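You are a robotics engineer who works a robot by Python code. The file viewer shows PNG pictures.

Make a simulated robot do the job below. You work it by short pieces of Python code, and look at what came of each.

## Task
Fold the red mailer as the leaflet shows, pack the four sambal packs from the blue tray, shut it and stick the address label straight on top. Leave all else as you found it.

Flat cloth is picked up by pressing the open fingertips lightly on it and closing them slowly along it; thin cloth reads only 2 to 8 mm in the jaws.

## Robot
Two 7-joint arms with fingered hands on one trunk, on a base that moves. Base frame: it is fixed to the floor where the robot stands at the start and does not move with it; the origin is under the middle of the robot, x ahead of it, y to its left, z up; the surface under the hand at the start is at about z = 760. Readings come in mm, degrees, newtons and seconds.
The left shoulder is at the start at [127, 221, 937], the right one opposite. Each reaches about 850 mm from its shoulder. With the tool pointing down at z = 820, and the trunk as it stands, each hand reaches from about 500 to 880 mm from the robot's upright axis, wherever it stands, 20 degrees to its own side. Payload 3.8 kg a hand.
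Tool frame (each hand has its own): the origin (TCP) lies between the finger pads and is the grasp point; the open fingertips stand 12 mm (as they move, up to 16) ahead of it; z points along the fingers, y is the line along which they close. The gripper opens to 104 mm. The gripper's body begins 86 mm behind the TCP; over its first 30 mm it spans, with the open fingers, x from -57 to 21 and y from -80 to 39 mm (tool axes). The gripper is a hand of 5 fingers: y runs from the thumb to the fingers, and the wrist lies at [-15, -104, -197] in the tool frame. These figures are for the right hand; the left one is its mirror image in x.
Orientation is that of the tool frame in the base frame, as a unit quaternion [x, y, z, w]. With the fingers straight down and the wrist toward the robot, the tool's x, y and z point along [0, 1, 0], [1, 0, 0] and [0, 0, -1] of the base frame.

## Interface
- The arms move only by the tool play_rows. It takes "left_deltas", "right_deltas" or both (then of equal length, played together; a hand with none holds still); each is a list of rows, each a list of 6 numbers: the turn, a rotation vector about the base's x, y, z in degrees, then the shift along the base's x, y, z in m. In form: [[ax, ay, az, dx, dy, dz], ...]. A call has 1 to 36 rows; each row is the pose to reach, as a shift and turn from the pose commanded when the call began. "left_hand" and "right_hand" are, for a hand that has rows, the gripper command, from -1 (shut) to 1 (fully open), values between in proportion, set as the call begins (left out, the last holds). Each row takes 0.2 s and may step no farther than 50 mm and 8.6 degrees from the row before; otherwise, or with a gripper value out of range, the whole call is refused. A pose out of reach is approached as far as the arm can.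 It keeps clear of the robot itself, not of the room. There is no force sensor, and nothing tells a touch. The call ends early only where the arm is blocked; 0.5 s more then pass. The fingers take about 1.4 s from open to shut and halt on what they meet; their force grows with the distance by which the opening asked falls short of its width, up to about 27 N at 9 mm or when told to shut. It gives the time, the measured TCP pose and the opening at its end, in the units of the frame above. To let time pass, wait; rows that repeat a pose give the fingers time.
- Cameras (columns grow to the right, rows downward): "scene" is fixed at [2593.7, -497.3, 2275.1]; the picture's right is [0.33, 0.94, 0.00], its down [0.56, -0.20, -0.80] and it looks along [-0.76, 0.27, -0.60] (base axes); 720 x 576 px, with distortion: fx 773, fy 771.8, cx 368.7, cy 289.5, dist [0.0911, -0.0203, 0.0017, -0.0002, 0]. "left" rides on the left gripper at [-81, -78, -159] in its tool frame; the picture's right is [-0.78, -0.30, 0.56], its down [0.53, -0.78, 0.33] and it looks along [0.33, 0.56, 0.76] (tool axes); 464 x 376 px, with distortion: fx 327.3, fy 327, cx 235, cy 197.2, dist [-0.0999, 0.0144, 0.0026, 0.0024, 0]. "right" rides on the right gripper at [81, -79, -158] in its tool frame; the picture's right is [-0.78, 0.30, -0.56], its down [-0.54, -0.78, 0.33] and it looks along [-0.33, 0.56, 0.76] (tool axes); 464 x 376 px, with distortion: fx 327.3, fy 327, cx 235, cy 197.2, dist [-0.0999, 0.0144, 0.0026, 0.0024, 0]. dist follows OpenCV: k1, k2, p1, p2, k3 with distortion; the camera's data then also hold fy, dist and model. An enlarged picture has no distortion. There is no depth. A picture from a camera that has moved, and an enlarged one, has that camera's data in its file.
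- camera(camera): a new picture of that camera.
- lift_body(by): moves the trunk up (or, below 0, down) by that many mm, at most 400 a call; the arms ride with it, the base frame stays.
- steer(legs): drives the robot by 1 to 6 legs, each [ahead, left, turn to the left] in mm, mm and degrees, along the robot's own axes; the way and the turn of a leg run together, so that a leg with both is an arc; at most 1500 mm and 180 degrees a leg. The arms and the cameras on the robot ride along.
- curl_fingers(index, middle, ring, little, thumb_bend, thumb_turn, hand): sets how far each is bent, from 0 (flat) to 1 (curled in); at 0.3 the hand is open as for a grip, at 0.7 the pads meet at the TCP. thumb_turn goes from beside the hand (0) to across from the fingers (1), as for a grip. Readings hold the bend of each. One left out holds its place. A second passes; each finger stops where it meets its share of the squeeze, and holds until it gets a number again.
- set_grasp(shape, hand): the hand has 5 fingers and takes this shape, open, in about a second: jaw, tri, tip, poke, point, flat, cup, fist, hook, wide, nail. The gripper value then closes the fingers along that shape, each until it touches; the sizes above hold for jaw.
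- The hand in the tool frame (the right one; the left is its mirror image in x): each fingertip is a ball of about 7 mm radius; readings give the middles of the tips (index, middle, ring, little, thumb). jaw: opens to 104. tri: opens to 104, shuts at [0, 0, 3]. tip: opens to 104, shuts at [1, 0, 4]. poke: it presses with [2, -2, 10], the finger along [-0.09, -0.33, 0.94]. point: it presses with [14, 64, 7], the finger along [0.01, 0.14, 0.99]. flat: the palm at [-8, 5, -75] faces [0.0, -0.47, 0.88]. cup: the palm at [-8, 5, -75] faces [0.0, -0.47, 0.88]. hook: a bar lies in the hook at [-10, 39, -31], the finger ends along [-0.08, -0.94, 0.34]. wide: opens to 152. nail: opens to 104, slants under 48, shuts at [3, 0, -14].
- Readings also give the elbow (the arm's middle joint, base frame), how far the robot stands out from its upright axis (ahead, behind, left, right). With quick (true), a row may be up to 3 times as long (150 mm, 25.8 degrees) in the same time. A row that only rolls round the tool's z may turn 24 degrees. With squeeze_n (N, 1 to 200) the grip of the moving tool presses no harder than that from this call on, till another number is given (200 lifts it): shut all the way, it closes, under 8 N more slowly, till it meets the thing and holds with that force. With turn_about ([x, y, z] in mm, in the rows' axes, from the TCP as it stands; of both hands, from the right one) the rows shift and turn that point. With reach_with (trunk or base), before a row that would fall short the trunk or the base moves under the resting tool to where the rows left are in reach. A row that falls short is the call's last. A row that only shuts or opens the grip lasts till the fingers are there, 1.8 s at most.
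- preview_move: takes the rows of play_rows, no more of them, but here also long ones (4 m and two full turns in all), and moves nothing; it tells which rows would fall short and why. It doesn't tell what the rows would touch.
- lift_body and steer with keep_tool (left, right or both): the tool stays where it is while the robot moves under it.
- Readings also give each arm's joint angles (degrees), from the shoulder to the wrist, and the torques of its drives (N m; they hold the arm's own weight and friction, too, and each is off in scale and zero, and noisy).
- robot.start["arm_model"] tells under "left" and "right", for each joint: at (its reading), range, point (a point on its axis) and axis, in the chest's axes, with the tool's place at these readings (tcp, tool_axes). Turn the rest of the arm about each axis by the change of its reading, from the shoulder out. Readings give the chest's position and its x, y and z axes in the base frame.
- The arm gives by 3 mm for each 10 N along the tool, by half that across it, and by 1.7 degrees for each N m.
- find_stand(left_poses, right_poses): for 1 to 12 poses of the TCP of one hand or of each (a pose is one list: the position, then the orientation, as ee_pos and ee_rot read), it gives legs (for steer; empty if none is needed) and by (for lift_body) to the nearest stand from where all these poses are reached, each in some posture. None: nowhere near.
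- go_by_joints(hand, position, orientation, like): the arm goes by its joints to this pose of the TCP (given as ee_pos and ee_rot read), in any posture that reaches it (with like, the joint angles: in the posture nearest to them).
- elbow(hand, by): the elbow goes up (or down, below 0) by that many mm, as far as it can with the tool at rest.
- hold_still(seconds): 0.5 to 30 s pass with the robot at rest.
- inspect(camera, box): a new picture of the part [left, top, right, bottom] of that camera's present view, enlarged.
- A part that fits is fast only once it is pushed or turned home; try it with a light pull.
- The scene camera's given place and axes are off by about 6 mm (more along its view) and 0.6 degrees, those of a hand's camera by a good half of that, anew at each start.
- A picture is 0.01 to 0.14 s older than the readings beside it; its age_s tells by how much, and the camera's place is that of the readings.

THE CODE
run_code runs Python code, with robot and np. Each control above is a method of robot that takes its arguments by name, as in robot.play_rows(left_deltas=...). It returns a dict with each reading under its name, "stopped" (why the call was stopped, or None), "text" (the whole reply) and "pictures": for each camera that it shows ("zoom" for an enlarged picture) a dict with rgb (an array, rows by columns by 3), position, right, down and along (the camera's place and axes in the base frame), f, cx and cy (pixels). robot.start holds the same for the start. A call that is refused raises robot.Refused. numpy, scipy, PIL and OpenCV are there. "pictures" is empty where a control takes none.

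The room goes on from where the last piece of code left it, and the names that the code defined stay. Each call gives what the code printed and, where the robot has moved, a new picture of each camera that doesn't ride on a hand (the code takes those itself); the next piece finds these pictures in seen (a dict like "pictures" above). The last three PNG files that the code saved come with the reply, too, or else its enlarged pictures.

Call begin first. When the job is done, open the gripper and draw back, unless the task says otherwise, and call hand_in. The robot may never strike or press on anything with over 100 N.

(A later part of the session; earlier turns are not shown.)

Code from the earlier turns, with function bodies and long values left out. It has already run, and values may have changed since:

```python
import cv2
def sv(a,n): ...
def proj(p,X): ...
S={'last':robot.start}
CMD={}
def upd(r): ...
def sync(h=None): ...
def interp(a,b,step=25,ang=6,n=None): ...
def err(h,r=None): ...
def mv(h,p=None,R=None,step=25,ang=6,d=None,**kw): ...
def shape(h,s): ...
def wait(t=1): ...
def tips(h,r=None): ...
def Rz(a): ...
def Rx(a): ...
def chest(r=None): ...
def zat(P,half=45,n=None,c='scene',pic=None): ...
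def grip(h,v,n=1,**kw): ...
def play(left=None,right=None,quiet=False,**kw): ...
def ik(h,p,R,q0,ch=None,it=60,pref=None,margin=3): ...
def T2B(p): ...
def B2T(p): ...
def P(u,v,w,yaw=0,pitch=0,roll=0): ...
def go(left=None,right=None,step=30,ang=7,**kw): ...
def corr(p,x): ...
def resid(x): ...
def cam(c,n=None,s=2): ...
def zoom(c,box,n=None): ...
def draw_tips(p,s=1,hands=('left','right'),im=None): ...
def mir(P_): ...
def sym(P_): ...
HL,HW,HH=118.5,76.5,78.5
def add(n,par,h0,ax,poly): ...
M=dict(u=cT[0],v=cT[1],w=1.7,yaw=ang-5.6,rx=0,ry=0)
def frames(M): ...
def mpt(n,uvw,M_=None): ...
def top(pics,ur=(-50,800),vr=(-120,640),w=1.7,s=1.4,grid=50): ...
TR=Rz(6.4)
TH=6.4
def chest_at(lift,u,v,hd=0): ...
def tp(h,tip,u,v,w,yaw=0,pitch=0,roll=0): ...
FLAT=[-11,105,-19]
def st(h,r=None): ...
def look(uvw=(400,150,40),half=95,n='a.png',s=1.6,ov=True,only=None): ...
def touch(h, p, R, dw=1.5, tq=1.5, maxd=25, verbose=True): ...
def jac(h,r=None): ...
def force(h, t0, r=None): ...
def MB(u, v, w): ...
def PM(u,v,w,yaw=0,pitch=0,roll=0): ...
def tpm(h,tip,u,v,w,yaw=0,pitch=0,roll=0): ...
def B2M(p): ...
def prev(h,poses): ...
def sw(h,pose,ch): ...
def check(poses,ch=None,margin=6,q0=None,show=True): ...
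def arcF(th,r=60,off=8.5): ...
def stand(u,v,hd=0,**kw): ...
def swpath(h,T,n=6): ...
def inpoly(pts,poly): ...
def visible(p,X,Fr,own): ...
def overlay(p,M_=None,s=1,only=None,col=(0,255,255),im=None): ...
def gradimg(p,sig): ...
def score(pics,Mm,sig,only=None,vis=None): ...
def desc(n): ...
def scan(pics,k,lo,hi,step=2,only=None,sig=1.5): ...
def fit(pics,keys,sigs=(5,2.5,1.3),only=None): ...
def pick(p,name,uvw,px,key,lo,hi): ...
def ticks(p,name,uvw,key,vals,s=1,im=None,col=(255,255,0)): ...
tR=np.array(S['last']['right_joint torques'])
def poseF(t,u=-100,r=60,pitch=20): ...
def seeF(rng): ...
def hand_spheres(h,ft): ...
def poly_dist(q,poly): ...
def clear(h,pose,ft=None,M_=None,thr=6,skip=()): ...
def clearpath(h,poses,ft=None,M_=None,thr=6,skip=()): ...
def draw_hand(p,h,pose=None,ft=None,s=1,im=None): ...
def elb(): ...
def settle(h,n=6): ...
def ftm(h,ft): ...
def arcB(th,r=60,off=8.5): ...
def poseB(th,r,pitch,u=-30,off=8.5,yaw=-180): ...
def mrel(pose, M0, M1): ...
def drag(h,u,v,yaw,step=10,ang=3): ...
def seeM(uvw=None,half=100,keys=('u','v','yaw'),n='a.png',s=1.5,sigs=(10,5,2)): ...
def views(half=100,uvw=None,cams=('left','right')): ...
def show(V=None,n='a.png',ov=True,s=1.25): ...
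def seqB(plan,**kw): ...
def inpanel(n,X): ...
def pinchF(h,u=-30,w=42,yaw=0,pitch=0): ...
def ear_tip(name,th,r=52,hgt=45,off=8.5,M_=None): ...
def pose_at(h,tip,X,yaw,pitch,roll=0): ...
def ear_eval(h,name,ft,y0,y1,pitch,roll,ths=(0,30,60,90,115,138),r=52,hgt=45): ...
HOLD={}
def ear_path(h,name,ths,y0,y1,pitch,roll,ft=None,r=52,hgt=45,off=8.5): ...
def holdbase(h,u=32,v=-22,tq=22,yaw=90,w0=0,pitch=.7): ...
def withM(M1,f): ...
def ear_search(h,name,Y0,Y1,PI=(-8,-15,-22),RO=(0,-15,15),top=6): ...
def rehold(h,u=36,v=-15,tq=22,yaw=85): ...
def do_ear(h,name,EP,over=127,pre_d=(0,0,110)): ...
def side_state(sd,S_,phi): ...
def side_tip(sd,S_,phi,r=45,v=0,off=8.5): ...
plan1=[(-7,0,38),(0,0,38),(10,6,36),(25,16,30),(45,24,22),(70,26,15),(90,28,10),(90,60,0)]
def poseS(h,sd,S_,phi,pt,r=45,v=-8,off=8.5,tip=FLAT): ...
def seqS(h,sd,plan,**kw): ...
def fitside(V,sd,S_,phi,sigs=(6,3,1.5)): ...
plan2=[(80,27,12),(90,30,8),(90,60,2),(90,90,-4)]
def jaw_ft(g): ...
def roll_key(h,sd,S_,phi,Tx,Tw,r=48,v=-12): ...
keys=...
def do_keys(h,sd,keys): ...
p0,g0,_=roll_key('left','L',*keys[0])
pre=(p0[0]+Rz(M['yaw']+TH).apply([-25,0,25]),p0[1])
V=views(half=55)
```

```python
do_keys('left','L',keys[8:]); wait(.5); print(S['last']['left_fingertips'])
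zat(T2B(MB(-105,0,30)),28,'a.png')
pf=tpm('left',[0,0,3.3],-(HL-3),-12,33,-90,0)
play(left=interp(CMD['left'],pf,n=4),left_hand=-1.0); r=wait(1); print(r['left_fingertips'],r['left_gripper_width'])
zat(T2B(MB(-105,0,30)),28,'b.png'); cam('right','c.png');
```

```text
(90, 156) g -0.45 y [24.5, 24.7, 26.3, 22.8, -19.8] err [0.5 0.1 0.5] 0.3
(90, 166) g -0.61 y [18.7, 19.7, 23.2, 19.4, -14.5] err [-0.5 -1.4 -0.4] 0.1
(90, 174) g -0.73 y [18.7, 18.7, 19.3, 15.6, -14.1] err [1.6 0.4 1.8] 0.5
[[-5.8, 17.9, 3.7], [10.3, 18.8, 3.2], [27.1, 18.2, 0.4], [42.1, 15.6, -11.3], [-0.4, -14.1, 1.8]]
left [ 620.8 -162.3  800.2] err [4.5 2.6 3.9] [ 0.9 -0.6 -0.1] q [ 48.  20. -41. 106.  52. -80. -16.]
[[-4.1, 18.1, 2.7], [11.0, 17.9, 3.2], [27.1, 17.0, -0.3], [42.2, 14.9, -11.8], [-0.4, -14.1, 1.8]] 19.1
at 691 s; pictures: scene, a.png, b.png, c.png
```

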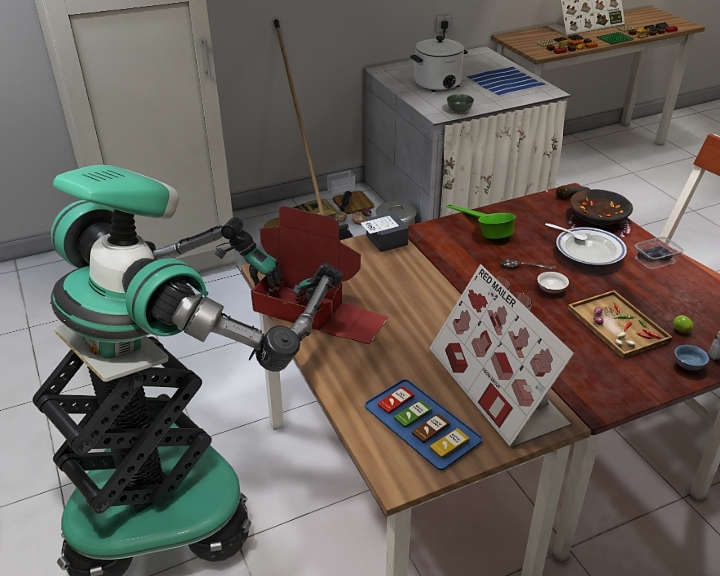

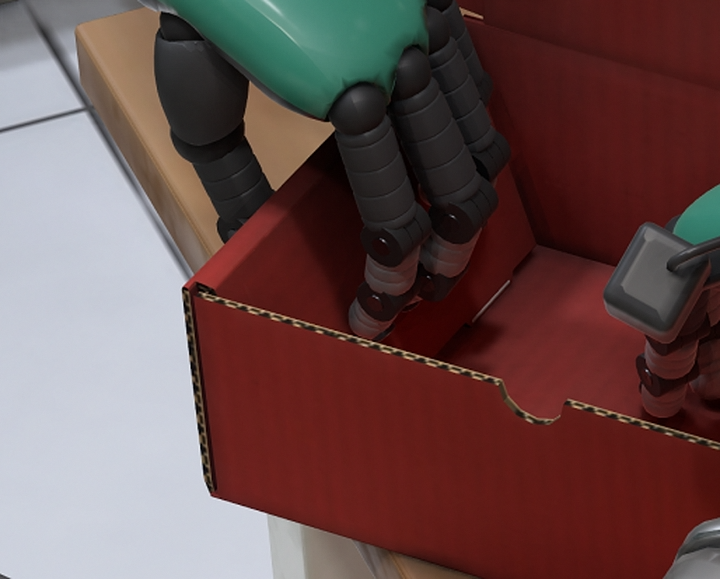

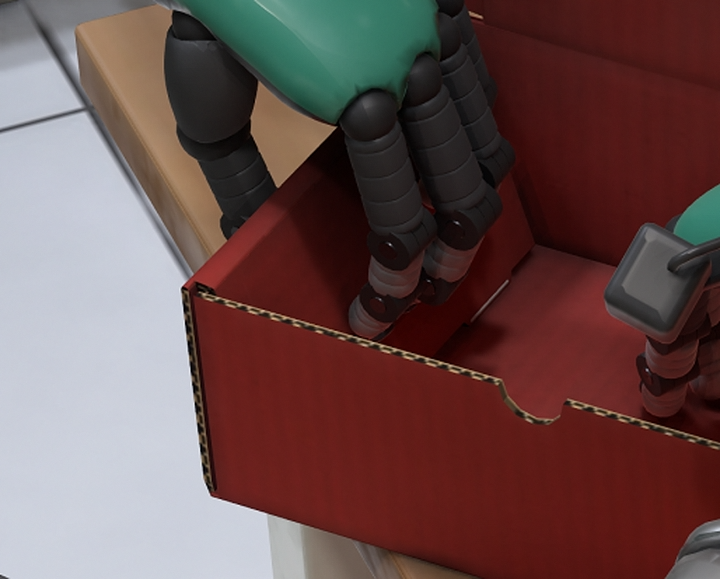

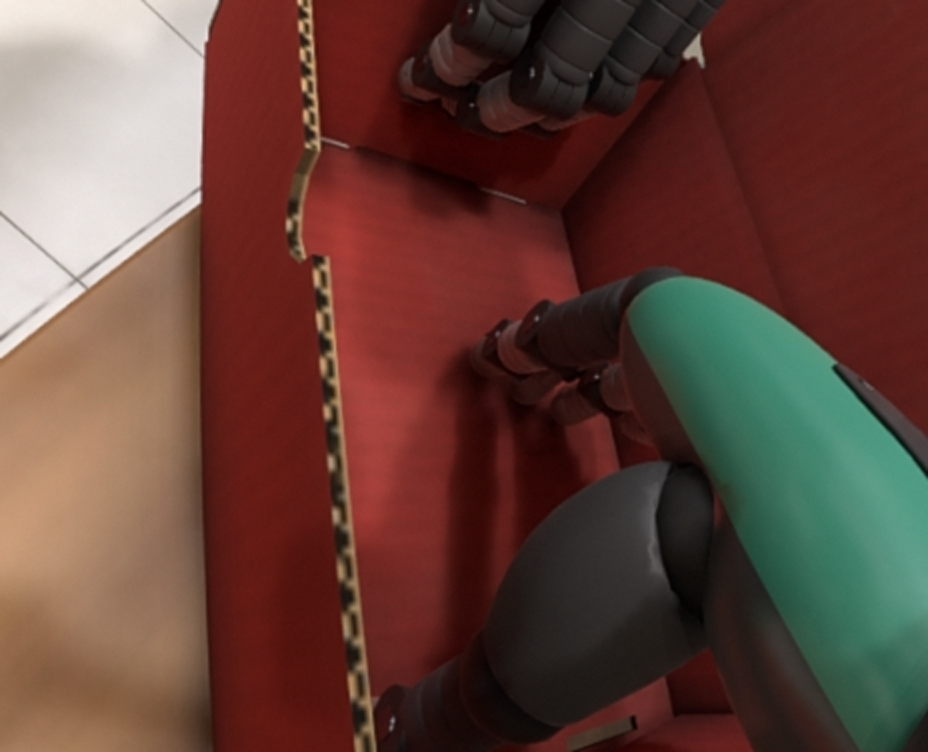

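```python
pr=cam('right'); uv=proj(pr,T2B(MB(-95,40,3))); print(uv)
za=zoom('right',[uv[0]-40,uv[1]-32,uv[0]+40,uv[1]+32]); zb_=zat(T2B(MB(-95,40,8)),10)
def bright(a,g=2.2): return (255*(a/255.)**(1/g)).astype(np.uint8)
def marks(p,pts,im,s=1,col=(0,255,255)):
    for lab,X in pts:
        q=(proj(p,X)+.5)*s-.5; cv2.circle(im,(int(q[0]),int(q[1])),2,col,-1); cv2.putText(im,str(lab),(int(q[0])+4,int(q[1])+10),0,.4,col,1)
    return im
pts=[(u,T2B(MB(u,27,2.2))) for u in(-112,-100,-90,-80)]
a=cv2.resize(bright(za['rgb'],1.6),None,fx=1.5,fy=1.5); marks(za,pts,a,1.5)
b=marks(zb_,pts,bright(zb_['rgb'],1.6))
sv(a,'a.png'); sv(b,'b.png')
# the unused right flap shows a tab lying flat
zat(T2B(MB(280,-40,2)),9,'c.png'); st('left'); print(force('right',HOLD['right']))
```

```text
[246.1  91.6]
left cmd [220.2  10.4  36.3] err [4.7 1.9 3.9] [ 0.8 -0.7 -0.1] tipw [37.8 37.4 40.9 52.4 38.1] tq [ 7.7  3.5  2.4  3.5 -0.5 -1.1 -0.1]
[ 1.4  1.6 20.5]
at 694 s; pictures: a.png, b.png, c.png
```

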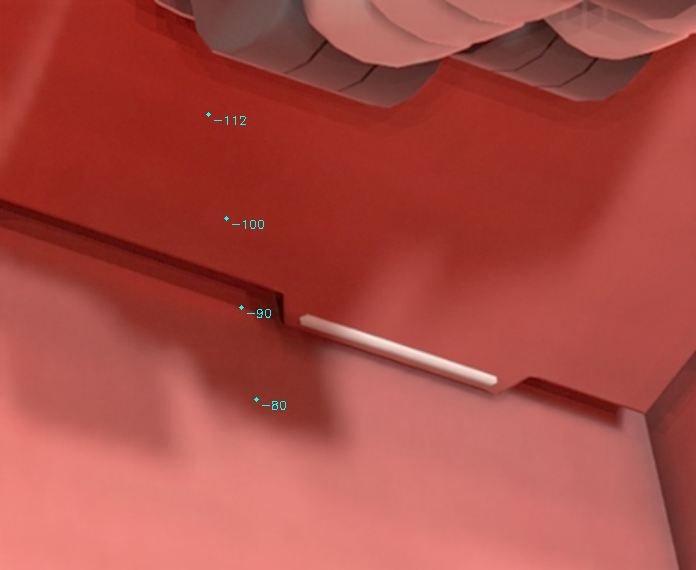

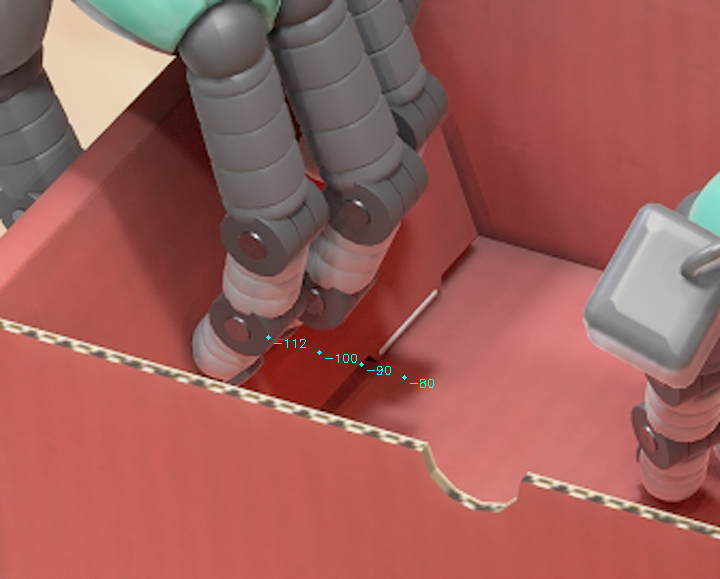

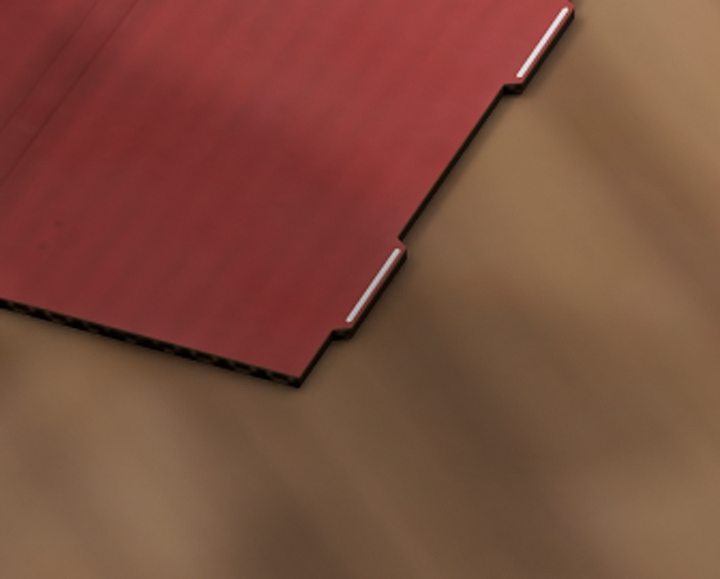

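```python
def rep(h): 
    ft=S['last'][h+'_fingertips']; print('gap',round(np.mean([f[1] for f in ft[:2]])-ft[4][1],1),'z',[f[2] for f in ft],'err',Rz(-M['yaw']-TH).apply(err(h)[0]),Rz(-M['yaw']-TH).apply(err(h)[1]),'tips',B2M(tips(h))[[1,4]][:,[0,2]].ravel())
for w,pt in[(38,0),(39,5),(40,10),(40,15)]:
    go(left=tpm('left',[0,0,3.3],-(HL-4),-12,w,-90,pt),step=2,ang=2,quiet=True); wait(.5); rep('left')
zat(T2B(MB(-105,0,30)),28,'b.png'); cam('right','c.png');
```

```text
gap 30.2 z [2.7, 2.6, -0.3, -11.8, 2.0] err [ 2.4 -0.4 -1.7] [-0.  -0.5 -0. ] tips [ -94.2   37.2 -124.3   37.5]
gap 27.8 z [3.0, 3.1, -1.0, -13.3, 2.9] err [ 0.3 -1.5 -1.8] [ 0.2 -0.  -0.4] tips [ -97.3   38.9 -125.7   36.6]
gap 23.5 z [3.1, 3.1, -0.9, -13.3, 0.6] err [-0.2  0.1 -1.7] [ 0.1  0.5 -0. ] tips [-100.8   40.8 -124.4   39.4]
gap 19.4 z [2.8, 2.8, -1.2, -11.8, 1.4] err [-0.7 -0.5 -2.8] [-0.   0.1 -0.4] tips [-105.2   40.4 -124.6   36.7]
at 703 s; pictures: scene, b.png, c.png
```

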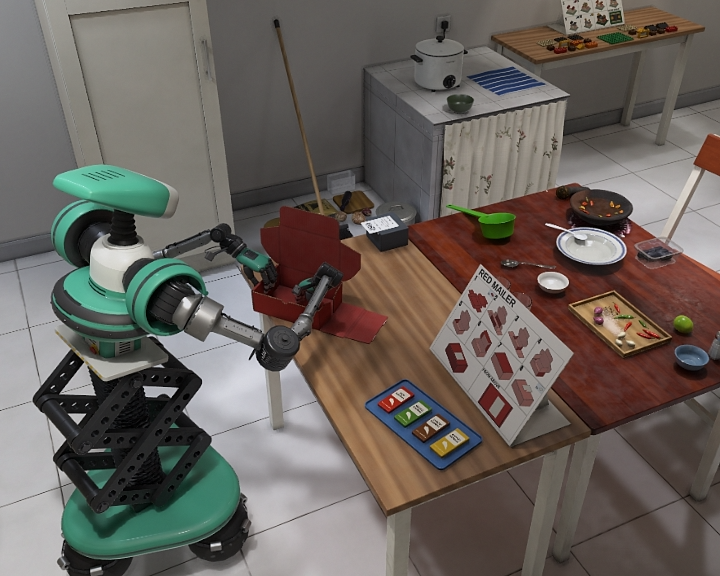

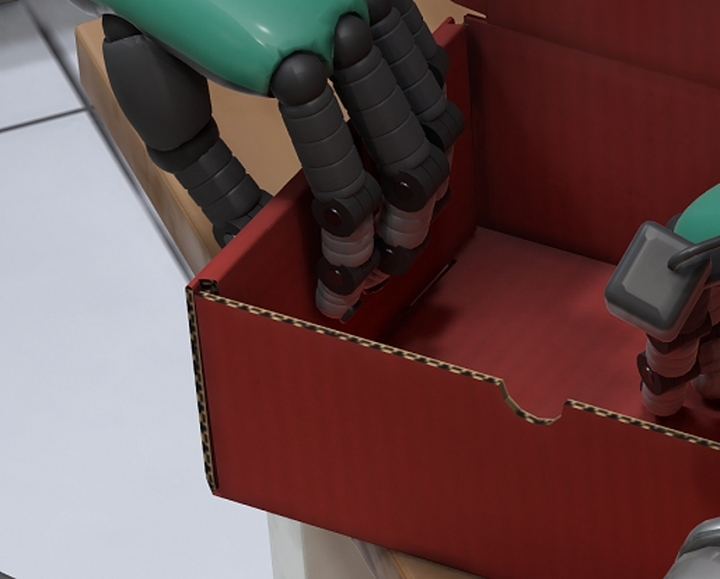

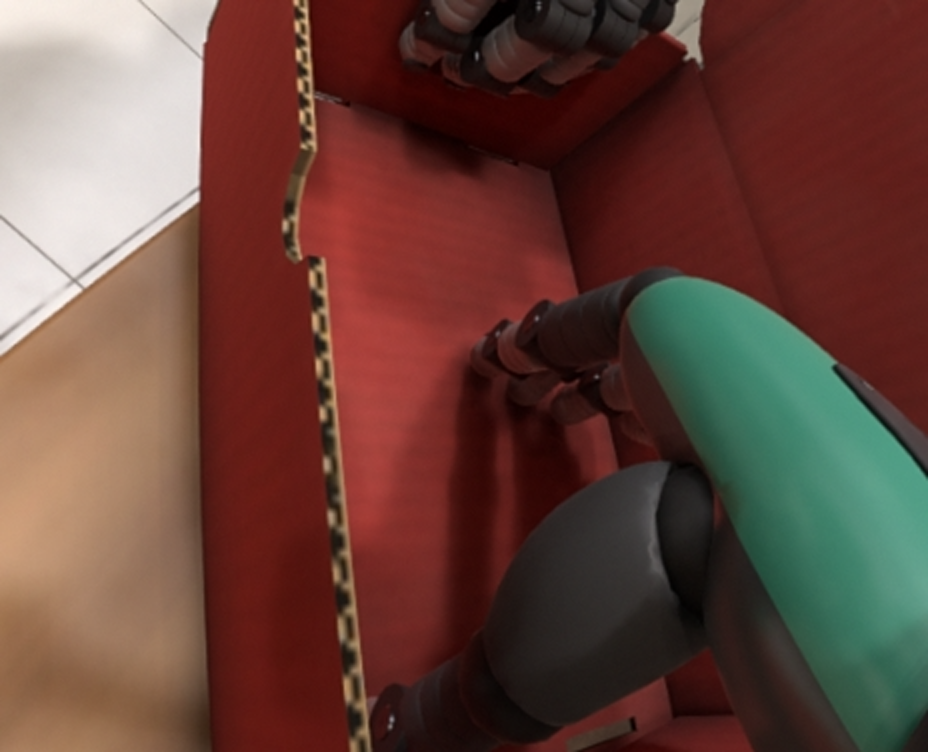

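```python
for w,pt in[(37,8),(35,0)]:
    go(left=tpm('left',[0,0,3.3],-(HL-4),-12,w,-90,pt),step=2,ang=2,quiet=True); wait(.5); rep('left')
for g in(-0.7,-0.4,0):
    grip('left',g,3); 
mv('left',d=[0,0,80],step=15,quiet=True); wait(1)
M.update(side_state('L',90,180)); V=views(half=55); show(n='a.png',ov=False)
z=zat(T2B(MB(-112,0,35)),24); sv(bright(z['rgb'],1.5),'b.png')
```

```text
gap 18.8 z [3.4, 3.0, -1.5, -13.2, 1.4] err [-1.1  0.3  1. ] [ 0.1 -0.1 -0.2] tips [-106.5   39.6 -125.    38.6]
gap 19.4 z [3.4, 3.1, -1.8, -13.8, 1.4] err [-1.3  0.3  2.5] [ 0.5 -0.6 -0. ] tips [-105.4   37.9 -124.9   39.3]
at 716 s; pictures: scene, a.png, b.png
```

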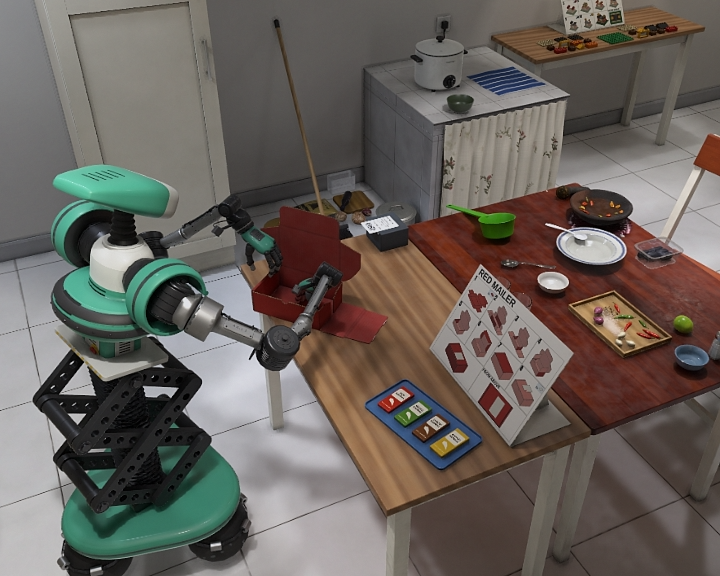

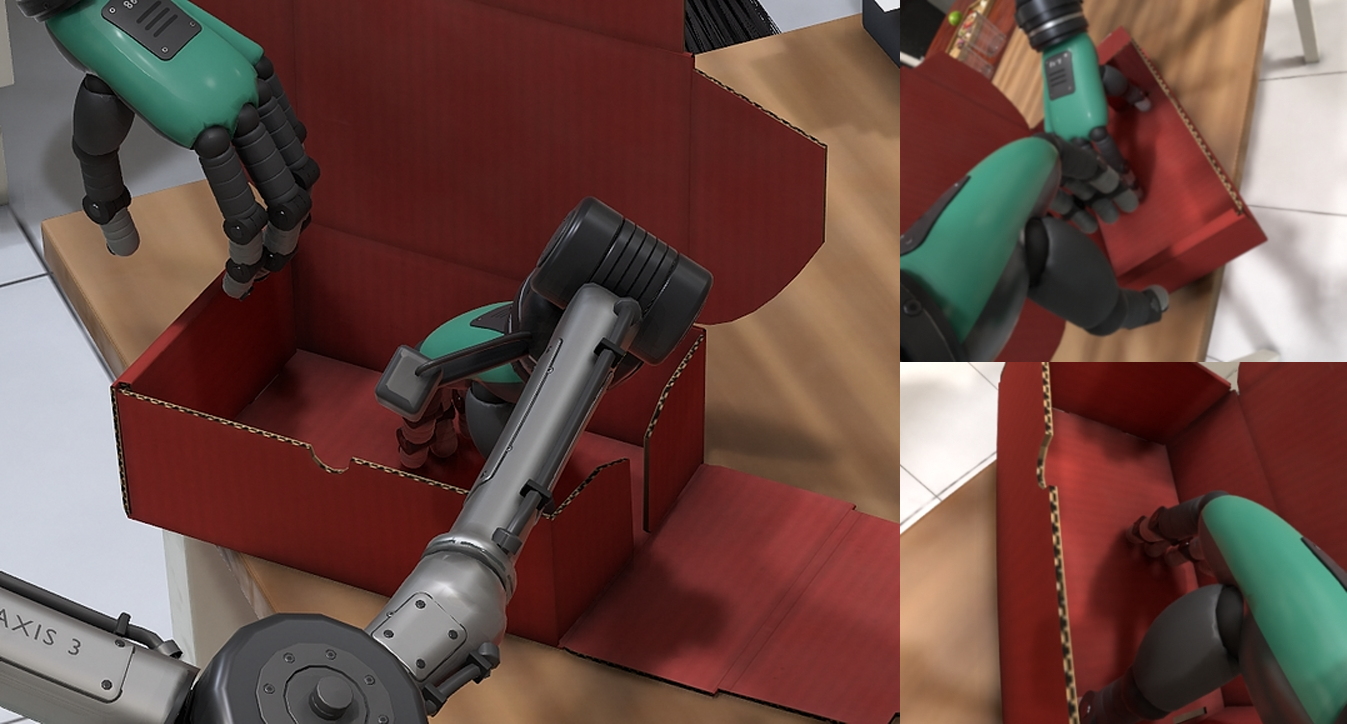

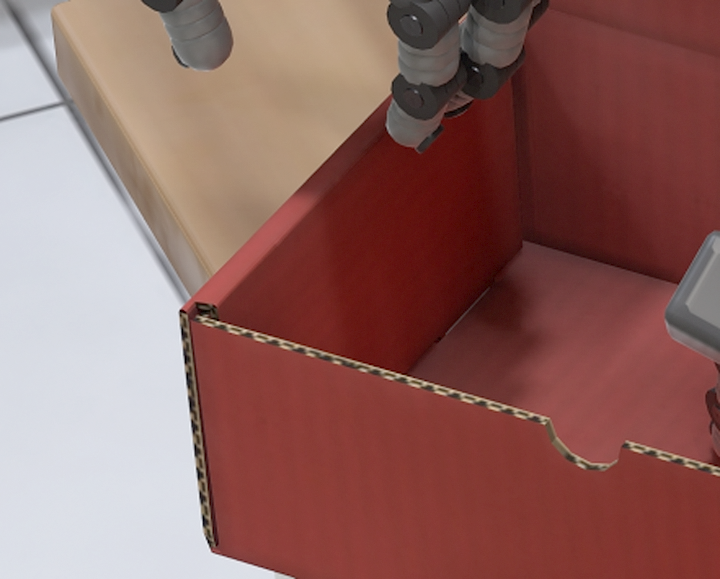

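```python
mv('right',d=[0,0,28],step=8,quiet=True); mv('right',d=Rz(M['yaw']+TH).apply([0,-10,125]),quiet=True); go(right=P(600,60,230,70,0),quiet=True)
stand(320,-430,0,keep_tool='both')
V=views(half=80); fit(V,['u','v','yaw','F','B'],sigs=(3,1.5))
pg=PM(-(HL-1),-12,44,-90,0); go(left=(pg[0]+[0,0,75],pg[1]),quiet=True); go(left=pg,step=12,quiet=True); grip('left',-1,1,squeeze_n=18); wait(.8); mv('left',d=[0,0,1],quiet=True)
drag('left',315,98,0); V=views(half=85); fit(V,['u','v','yaw'],sigs=(6,3,1.5)); show(); elb()
```

```text
base None [767.4, -588.7, 96.6] [558.0, 342.0, 459.0, 556.0]
stand [ 323.1 -427.7] 0.19999999999998863
{'u': 301.7, 'v': 95.4, 'yaw': 40.0, 'F': 91.0, 'B': 87.9}
left [583.9 -93.4 805.1] err [-1.4 -1.2  0.1] [-0.2 -0.2  0.1] q [ 50.  32. -30.  94.  78. -91. -54.]
{'u': 307.2, 'v': 114.7, 'yaw': 8.8}
elbows [ -44.4 -180.6  136.5] [ 801.6 -233.5  268.1]
at 738 s; pictures: scene, a.png
```

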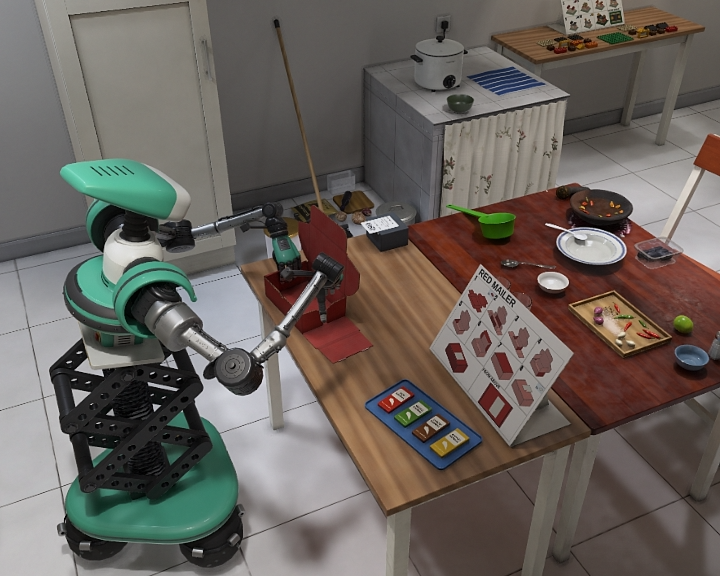

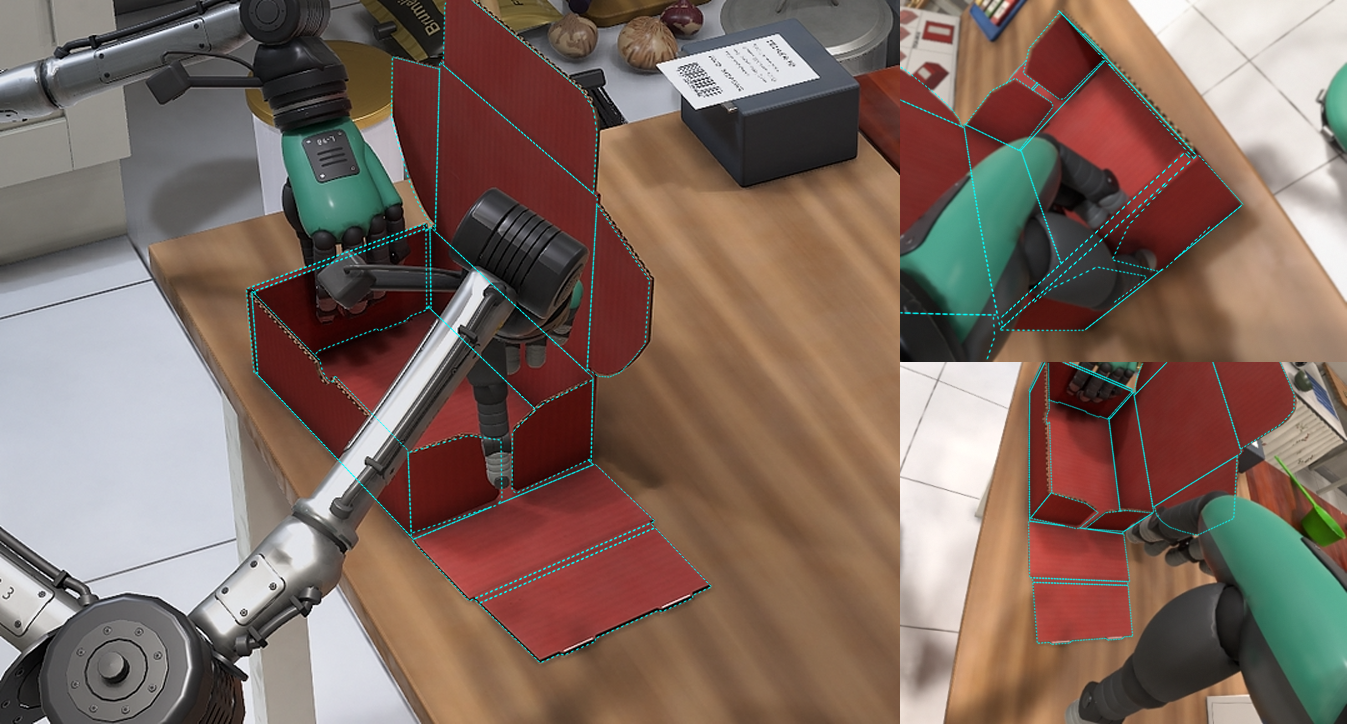

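```python
stand(285,-440,-18,keep_tool='both')
tgt=mrel(CMD['left'],M,dict(u=330,v=92,yaw=-41)); print(sw('left',tgt,chest())); prev('left',[mrel(CMD['left'],M,dict(u=320,v=104,yaw=-16)),tgt])
go(right=P(640,-20,230,60,0),quiet=True)
drag('left',330,92,-41); V=views(half=85); fit(V,['u','v','yaw'],sigs=(6,3,1.5)); show(); elb()
```

```text
base None [727.7, -605.4, 78.2] [640.0, 357.0, 524.0, 442.0]
stand [ 281.8 -439.8] -18.200000000000003
563.9830559464596
every row is in reach
left [614.7 -16.9 805.5] err [-0.3 -0.1  0.3] [-0.  -0.2  0.2] q [  69.   33.  -41.   61.   89. -109.  -99.]
{'u': 337.4, 'v': 103.9, 'yaw': -35.0}
elbows [ 31.1 -43.  205.5] [ 779.1 -333.5  249.9]
at 747 s; pictures: scene, a.png
```

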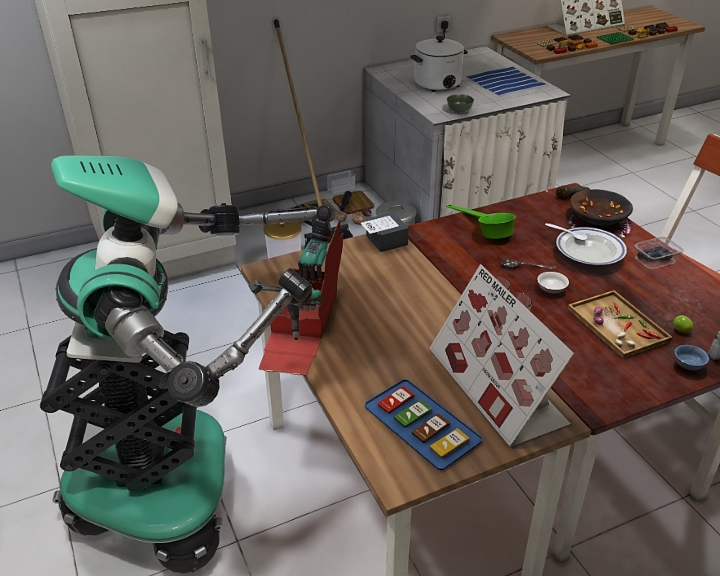

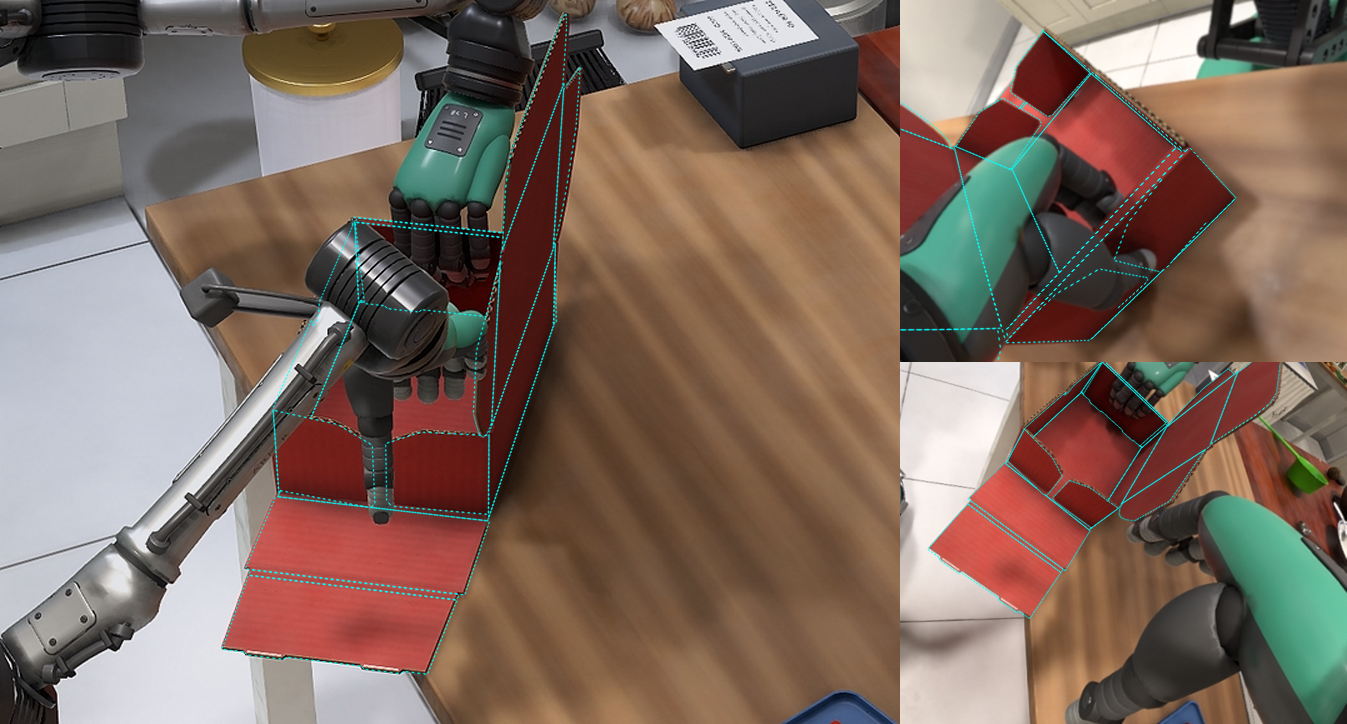

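```python
drag('left',335,93,-36); mv('left',d=[0,0,-1],quiet=True); grip('left',0,1,squeeze_n=200); wait(.5); mv('left',d=[0,0,90],quiet=True)
go(left=PM(-80,-30,160,-60,0),quiet=True); grip('left',1,1); shape('right','flat'); settle('right')
V=views(half=85); fit(V,['u','v','yaw','F','B'],sigs=(4,2,1.3))
holdbase('left',u=42,v=-12,yaw=60,w0=16,pitch=1.0,tq=18); elb()
a0=tpm('right',FLAT,270,-8,130,90,15); a1=tpm('right',FLAT,312,-8,60,90,25); a2=tpm('right',FLAT,303,-8,-24,90,38); a3=poseS('right','R',-7,0,38)
W_=[CMD['right'],a0,a1,a2,a3]; print(clearpath('right',[x for i in range(4) for x in interp(W_[i],W_[i+1],15)],thr=10)); prev('right',W_[1:]+[poseS('right','R',*x) for x in plan1[2:]])
print([round(sw('right',x,chest())) for x in W_+[poseS('right','R',*x) for x in plan1]]); show()
```

```text
left [614.1 -25.1 805.3] err [-0.4  1.   0.1] [ 0.1 -0.1  0.3] q [  70.   36.  -45.   65.   94. -107.  -98.]
right [0.01, 0.01, 0.0, 0.02, 0.7, 0.0] [[11.6, 93.2, -20.9], [-11.1, 103.0, -14.7], [-32.1, 98.1, -24.1], [-54.9, 72.6, -33.7], [40.2, 57.1, -46.9]]
{'u': 334.4, 'v': 92.2, 'yaw': -36.4, 'F': 89.9, 'B': 87.2}
hold clear {}
left cmd [293.5 107.5   1. ] err [ 0.1 -0.3 11.1] [ 0.6 -0.9  0.2] tipw [10.5  9.9 14.8 34.5  8.7] tq [ 3.9  3.  -0.1  0.3 -1.2  0.2 -0.2]
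[-4.8 -4.2 20.8]
elbows [-62.  -83.9 207.8] [ 777.8 -332.3  249.3]
{}
every row is in reach
[457, 335, 391, 480, 469, 469, 458, 432, 388, 349, 337, 348, 366]
at 767 s; pictures: scene, a.png
```

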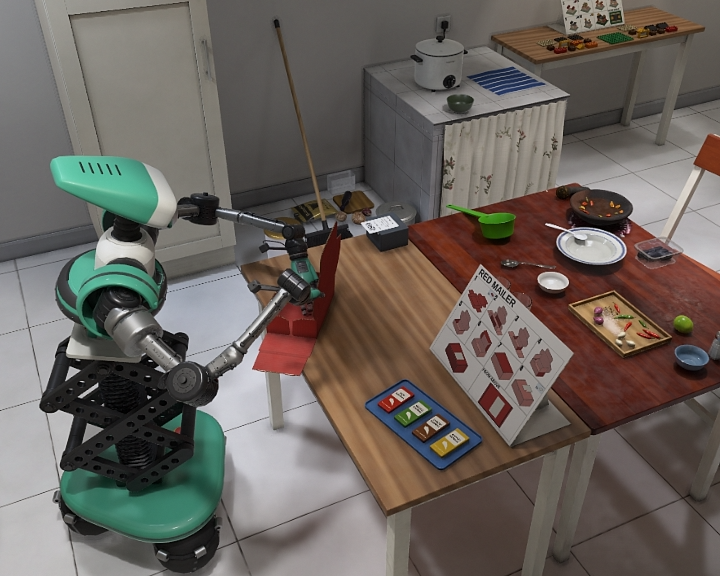

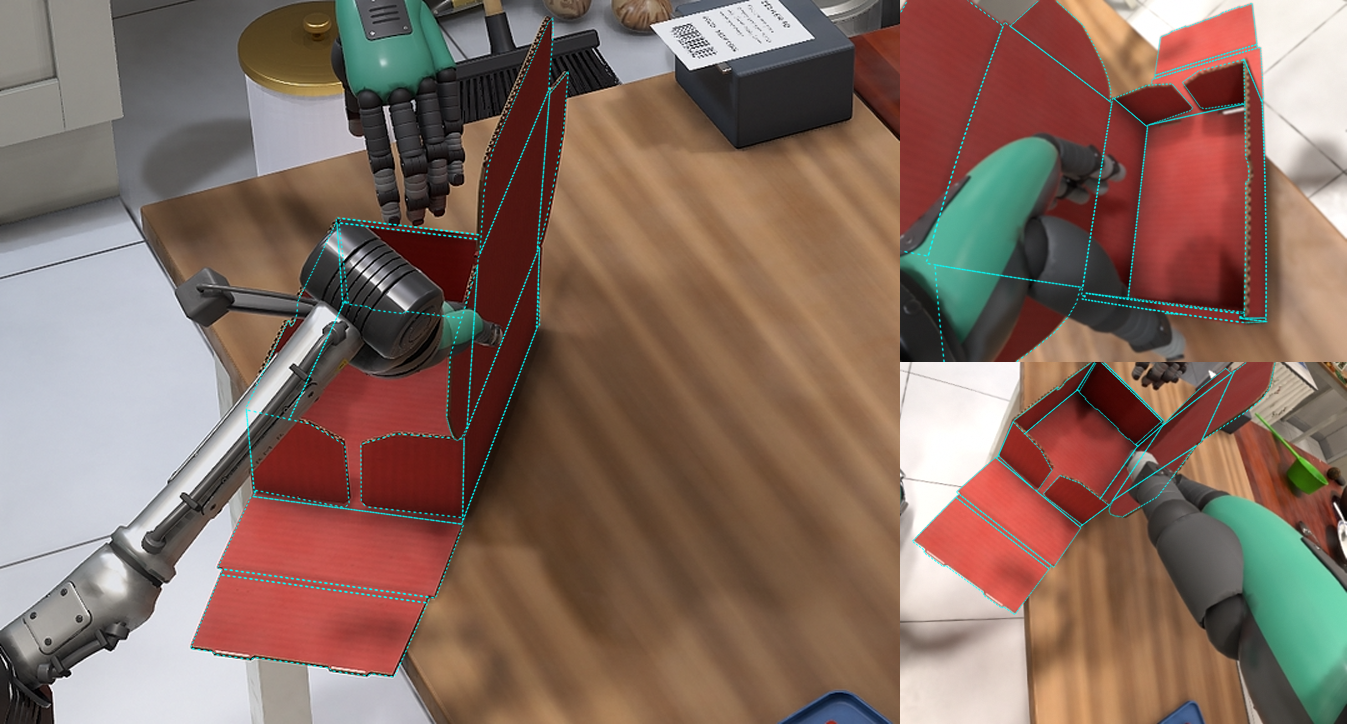

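```python
for w_ in W_[1:]: go(right=w_,step=22,quiet=True)
elb(); tR=np.array(S['last']['right_joint torques'])
play(right=seqS('right','R',plan1[1:6]+[(80,27,12)])); print(force('right',tR)); V=views(half=75); fitside(V,'R',85,15); show(n='a.png')
assert M['SR']>75
play(right=seqS('right','R',plan2,v=-5)); print(force('right',tR)); V=views(half=65); fitside(V,'R',90,84); show(n='b.png')
```

```text
STOP None | ['right hand out of reach, approached as far as the arm can: row 1 (row 1: joint 5 at its end (1 is at the shoulder); short by 8.0 mm and 1.0 degrees)']
right err [ 17.7 -11.3  90. ] [ -5.7 -10.3   0.1]
Traceback (most recent call last):
  File "code96", line 2, in <module>
    for w_ in W_[1:]: go(right=w_,step=22,quiet=True)
                      ~~^^^^^^^^^^^^^^^^^^^^^^^^^^^^^
  File "code15", line 12, in go
    return play(**{k:interp(CMD[k],T[k],n=n) for k in T},**kw)
  File "code12", line 15, in play
    raise RuntimeError('move ended short')
RuntimeError: move ended short
at 774 s; pictures: scene
```

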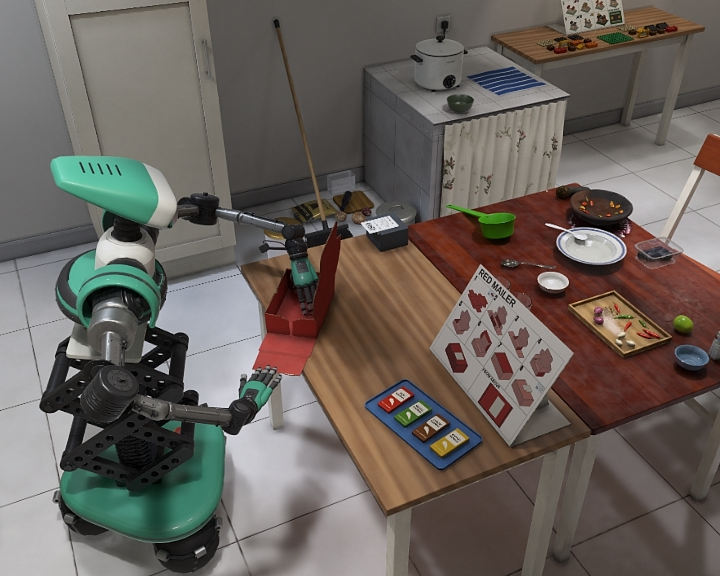

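```python
print(S['last']['right_joint angles']); elb(); print(B2M(tips('right')))
r=upd(robot.elbow(hand='right',by=-120)); sync('right'); print(r['right_joint angles']); elb()
W_=[CMD['right'],a1,a2,a3]; print(clearpath('right',[x for i in range(3) for x in interp(W_[i],W_[i+1],15)],thr=10))
L=[x for i in range(3) for x in interp(W_[i],W_[i+1],30)]+[poseS('right','R',*x) for x in plan1[1:]]; prev('right',L)
```

```text
[33.0, 91.7, -59.1, 111.8, 165.0, -40.4, -115.1]
elbows [-61.2 -82.6 210.8] [ 799.9 -512.1  313.5]
[[321.  -32.1  43.5]
 [309.2 -10.1  45. ]
 [317.6  11.8  51.4]
 [342.5  34.7  48.8]
 [364.6 -60.4  53.5]]
[32.9, 91.7, -59.1, 111.8, 165.0, -40.4, -115.1]
elbows [-61.2 -82.6 210.8] [ 799.9 -512.1  313.5]
{}
right hand would fall short: row 2, 3, 4, 5, 6, 7, 8, 9 (row 2: joint 5 at its end (1 is at the shoulder); short by 15.0 mm and 2.0 degrees; another posture of the arm reaches the last pose; with reach_with the robot looks for a place from which the rows are in reach)
at 777 s; pictures: scene
```

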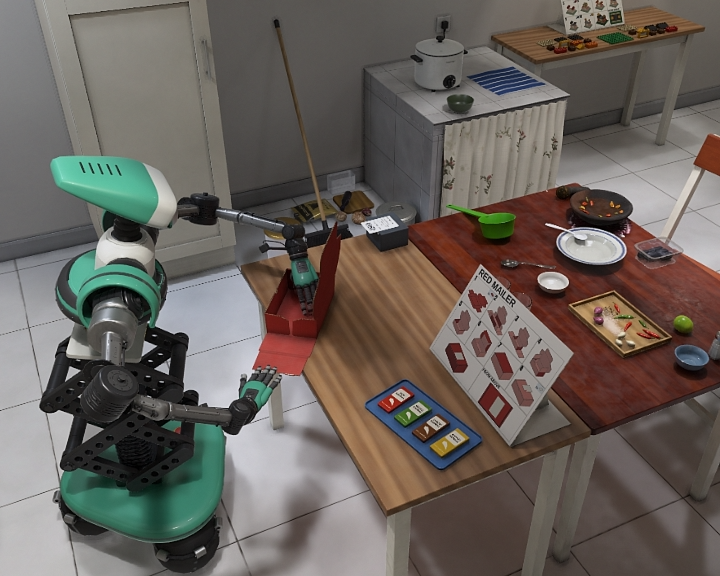

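```python
go(right=a0); r=upd(robot.elbow(hand='right',by=-170)); sync('right'); print(r['right_joint angles']); elb()
W_=[CMD['right'],a1,a2,a3]
L=[x for i in range(3) for x in interp(W_[i],W_[i+1],30)]+[poseS('right','R',*x) for x in plan1[1:]]; prev('right',L)
```

```text
right [1028.6 -270.3  845. ] err [0.2 0.4 0.5] [ 0.3 -0.   0.1] q [ 36.  99. -42. 126. 139. -39. -73.]
[147.2, 100.8, -145.8, 126.3, 119.9, -50.8, -59.3]
elbows [-60.4 -83.2 209. ] [ 786.  -542.9  280.3]
right hand would fall short: row 5, 6, 7, 8, 9, 10, 11, 12, 13 (row 5: joint 3, 5 at its end (1 is at the shoulder); short by 9.0 mm and 1.0 degrees; another posture of the arm reaches the last pose; with reach_with the robot looks for a place from which the rows are in reach)
at 784 s; pictures: scene
```

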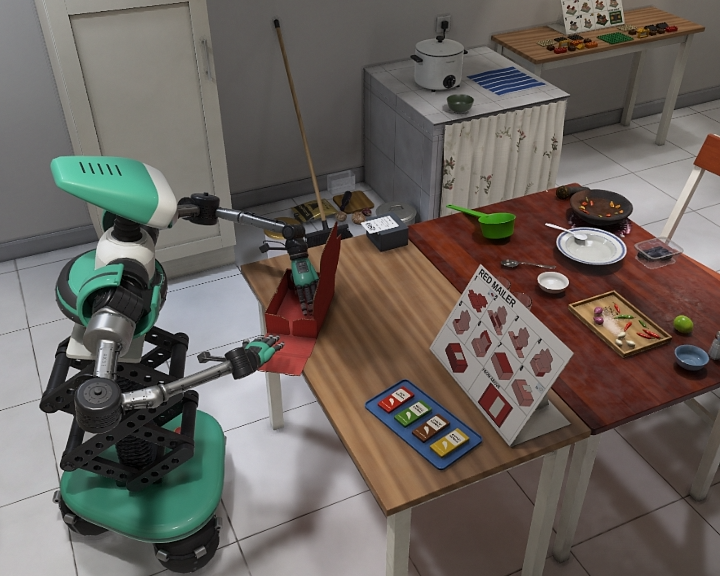

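```python
sf=tpm('right',FLAT,420,-20,190,80,10); print(swpath('right',sf)); go(right=sf)
q,e,pts=ik('right',*sf,[15,45,0,115,85,-75,-45]); print(q,e,B2T(pts[3]))
r=upd(robot.go_by_joints(hand='right',position=list(sf[0]),orientation=list(sf[1].as_quat()),like=list(q))); sync('right'); print(r['stopped'],r['right_joint angles']); elb()
W_=[CMD['right'],a1,a2,a3]
L=[x for i in range(3) for x in interp(W_[i],W_[i+1],30)]+[poseS('right','R',*x) for x in plan1[1:]]; prev('right',L); print(clearpath('right',L[:-7],thr=10))
```

```text
[335, 328, 323, 320, 320, 323, 328]
right [1144.5 -372.8  913.7] err [ 0.7 -1.6  0.6] [ 0.4 -0.1 -0.1] q [ 132.  126. -106.  128.  121.  -80.  -56.]
[-17.   45.   57.8 127.8 108.1 -98.2 -48. ] 0.061234989377399435 [ 702.9 -588.1  148.2]
None [-27.1, 48.5, 61.5, 127.6, 111.8, -91.2, -51.2]
elbows [-61.7 -79.9 206.5] [ 705.5 -610.5  180.9]
every row is in reach
{}
at 793 s; pictures: scene
```

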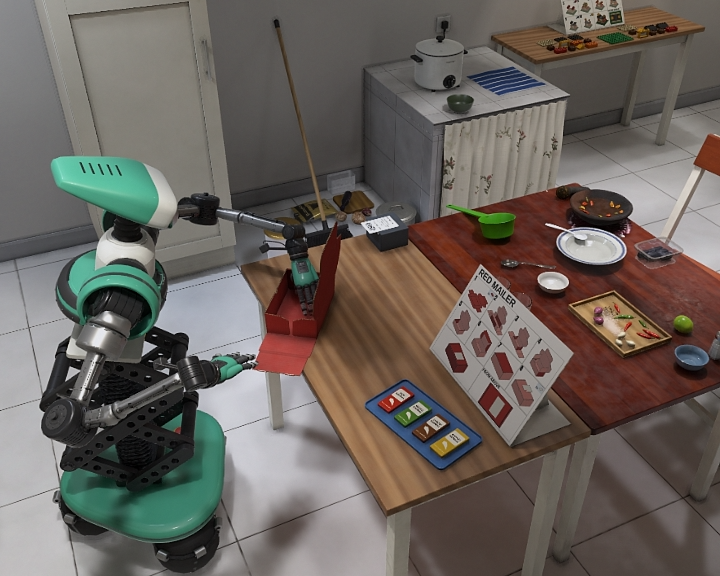

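```python
for w_ in W_[1:]: go(right=w_,step=22,quiet=True)
elb(); tR=np.array(S['last']['right_joint torques']); print(force('left',HOLD['left']))
play(right=seqS('right','R',plan1[1:6]+[(80,27,12)])); print(force('right',tR)); V=views(half=75); fitside(V,'R',85,15); show(n='a.png')
assert M['SR']>75
play(right=seqS('right','R',plan2,v=-5)); print(force('right',tR)); V=views(half=65); fitside(V,'R',90,84); show(n='b.png')
```

```text
elbows [-61.3 -85.7 211.2] [ 645.5 -519.2   75.6]
[ 1.7 -0.8 18.3]
right [ 908.  -201.7  851.8] err [ 1.5 -1.5  0.7] [-0.2 -0.1 -0.1] q [ 32.  45. -21. 125.  78. -72. -26.]
[-1.4 -6.8 -2.1]
{'SR': 94.4, 'IR': -3.2}
side 94.4 roll -7.7
right [ 864.1 -173.5  843. ] err [-0.3 -1.1  0.7] [ 0.1  0.4 -0.2] q [ 51.  33. -39. 116.  65. -87. -14.]
[-1.1 -6.7 -2.1]
{'SR': 91.1, 'IR': 38.0}
side 91.1 roll 80.0
at 812 s; pictures: scene, a.png, b.png
```

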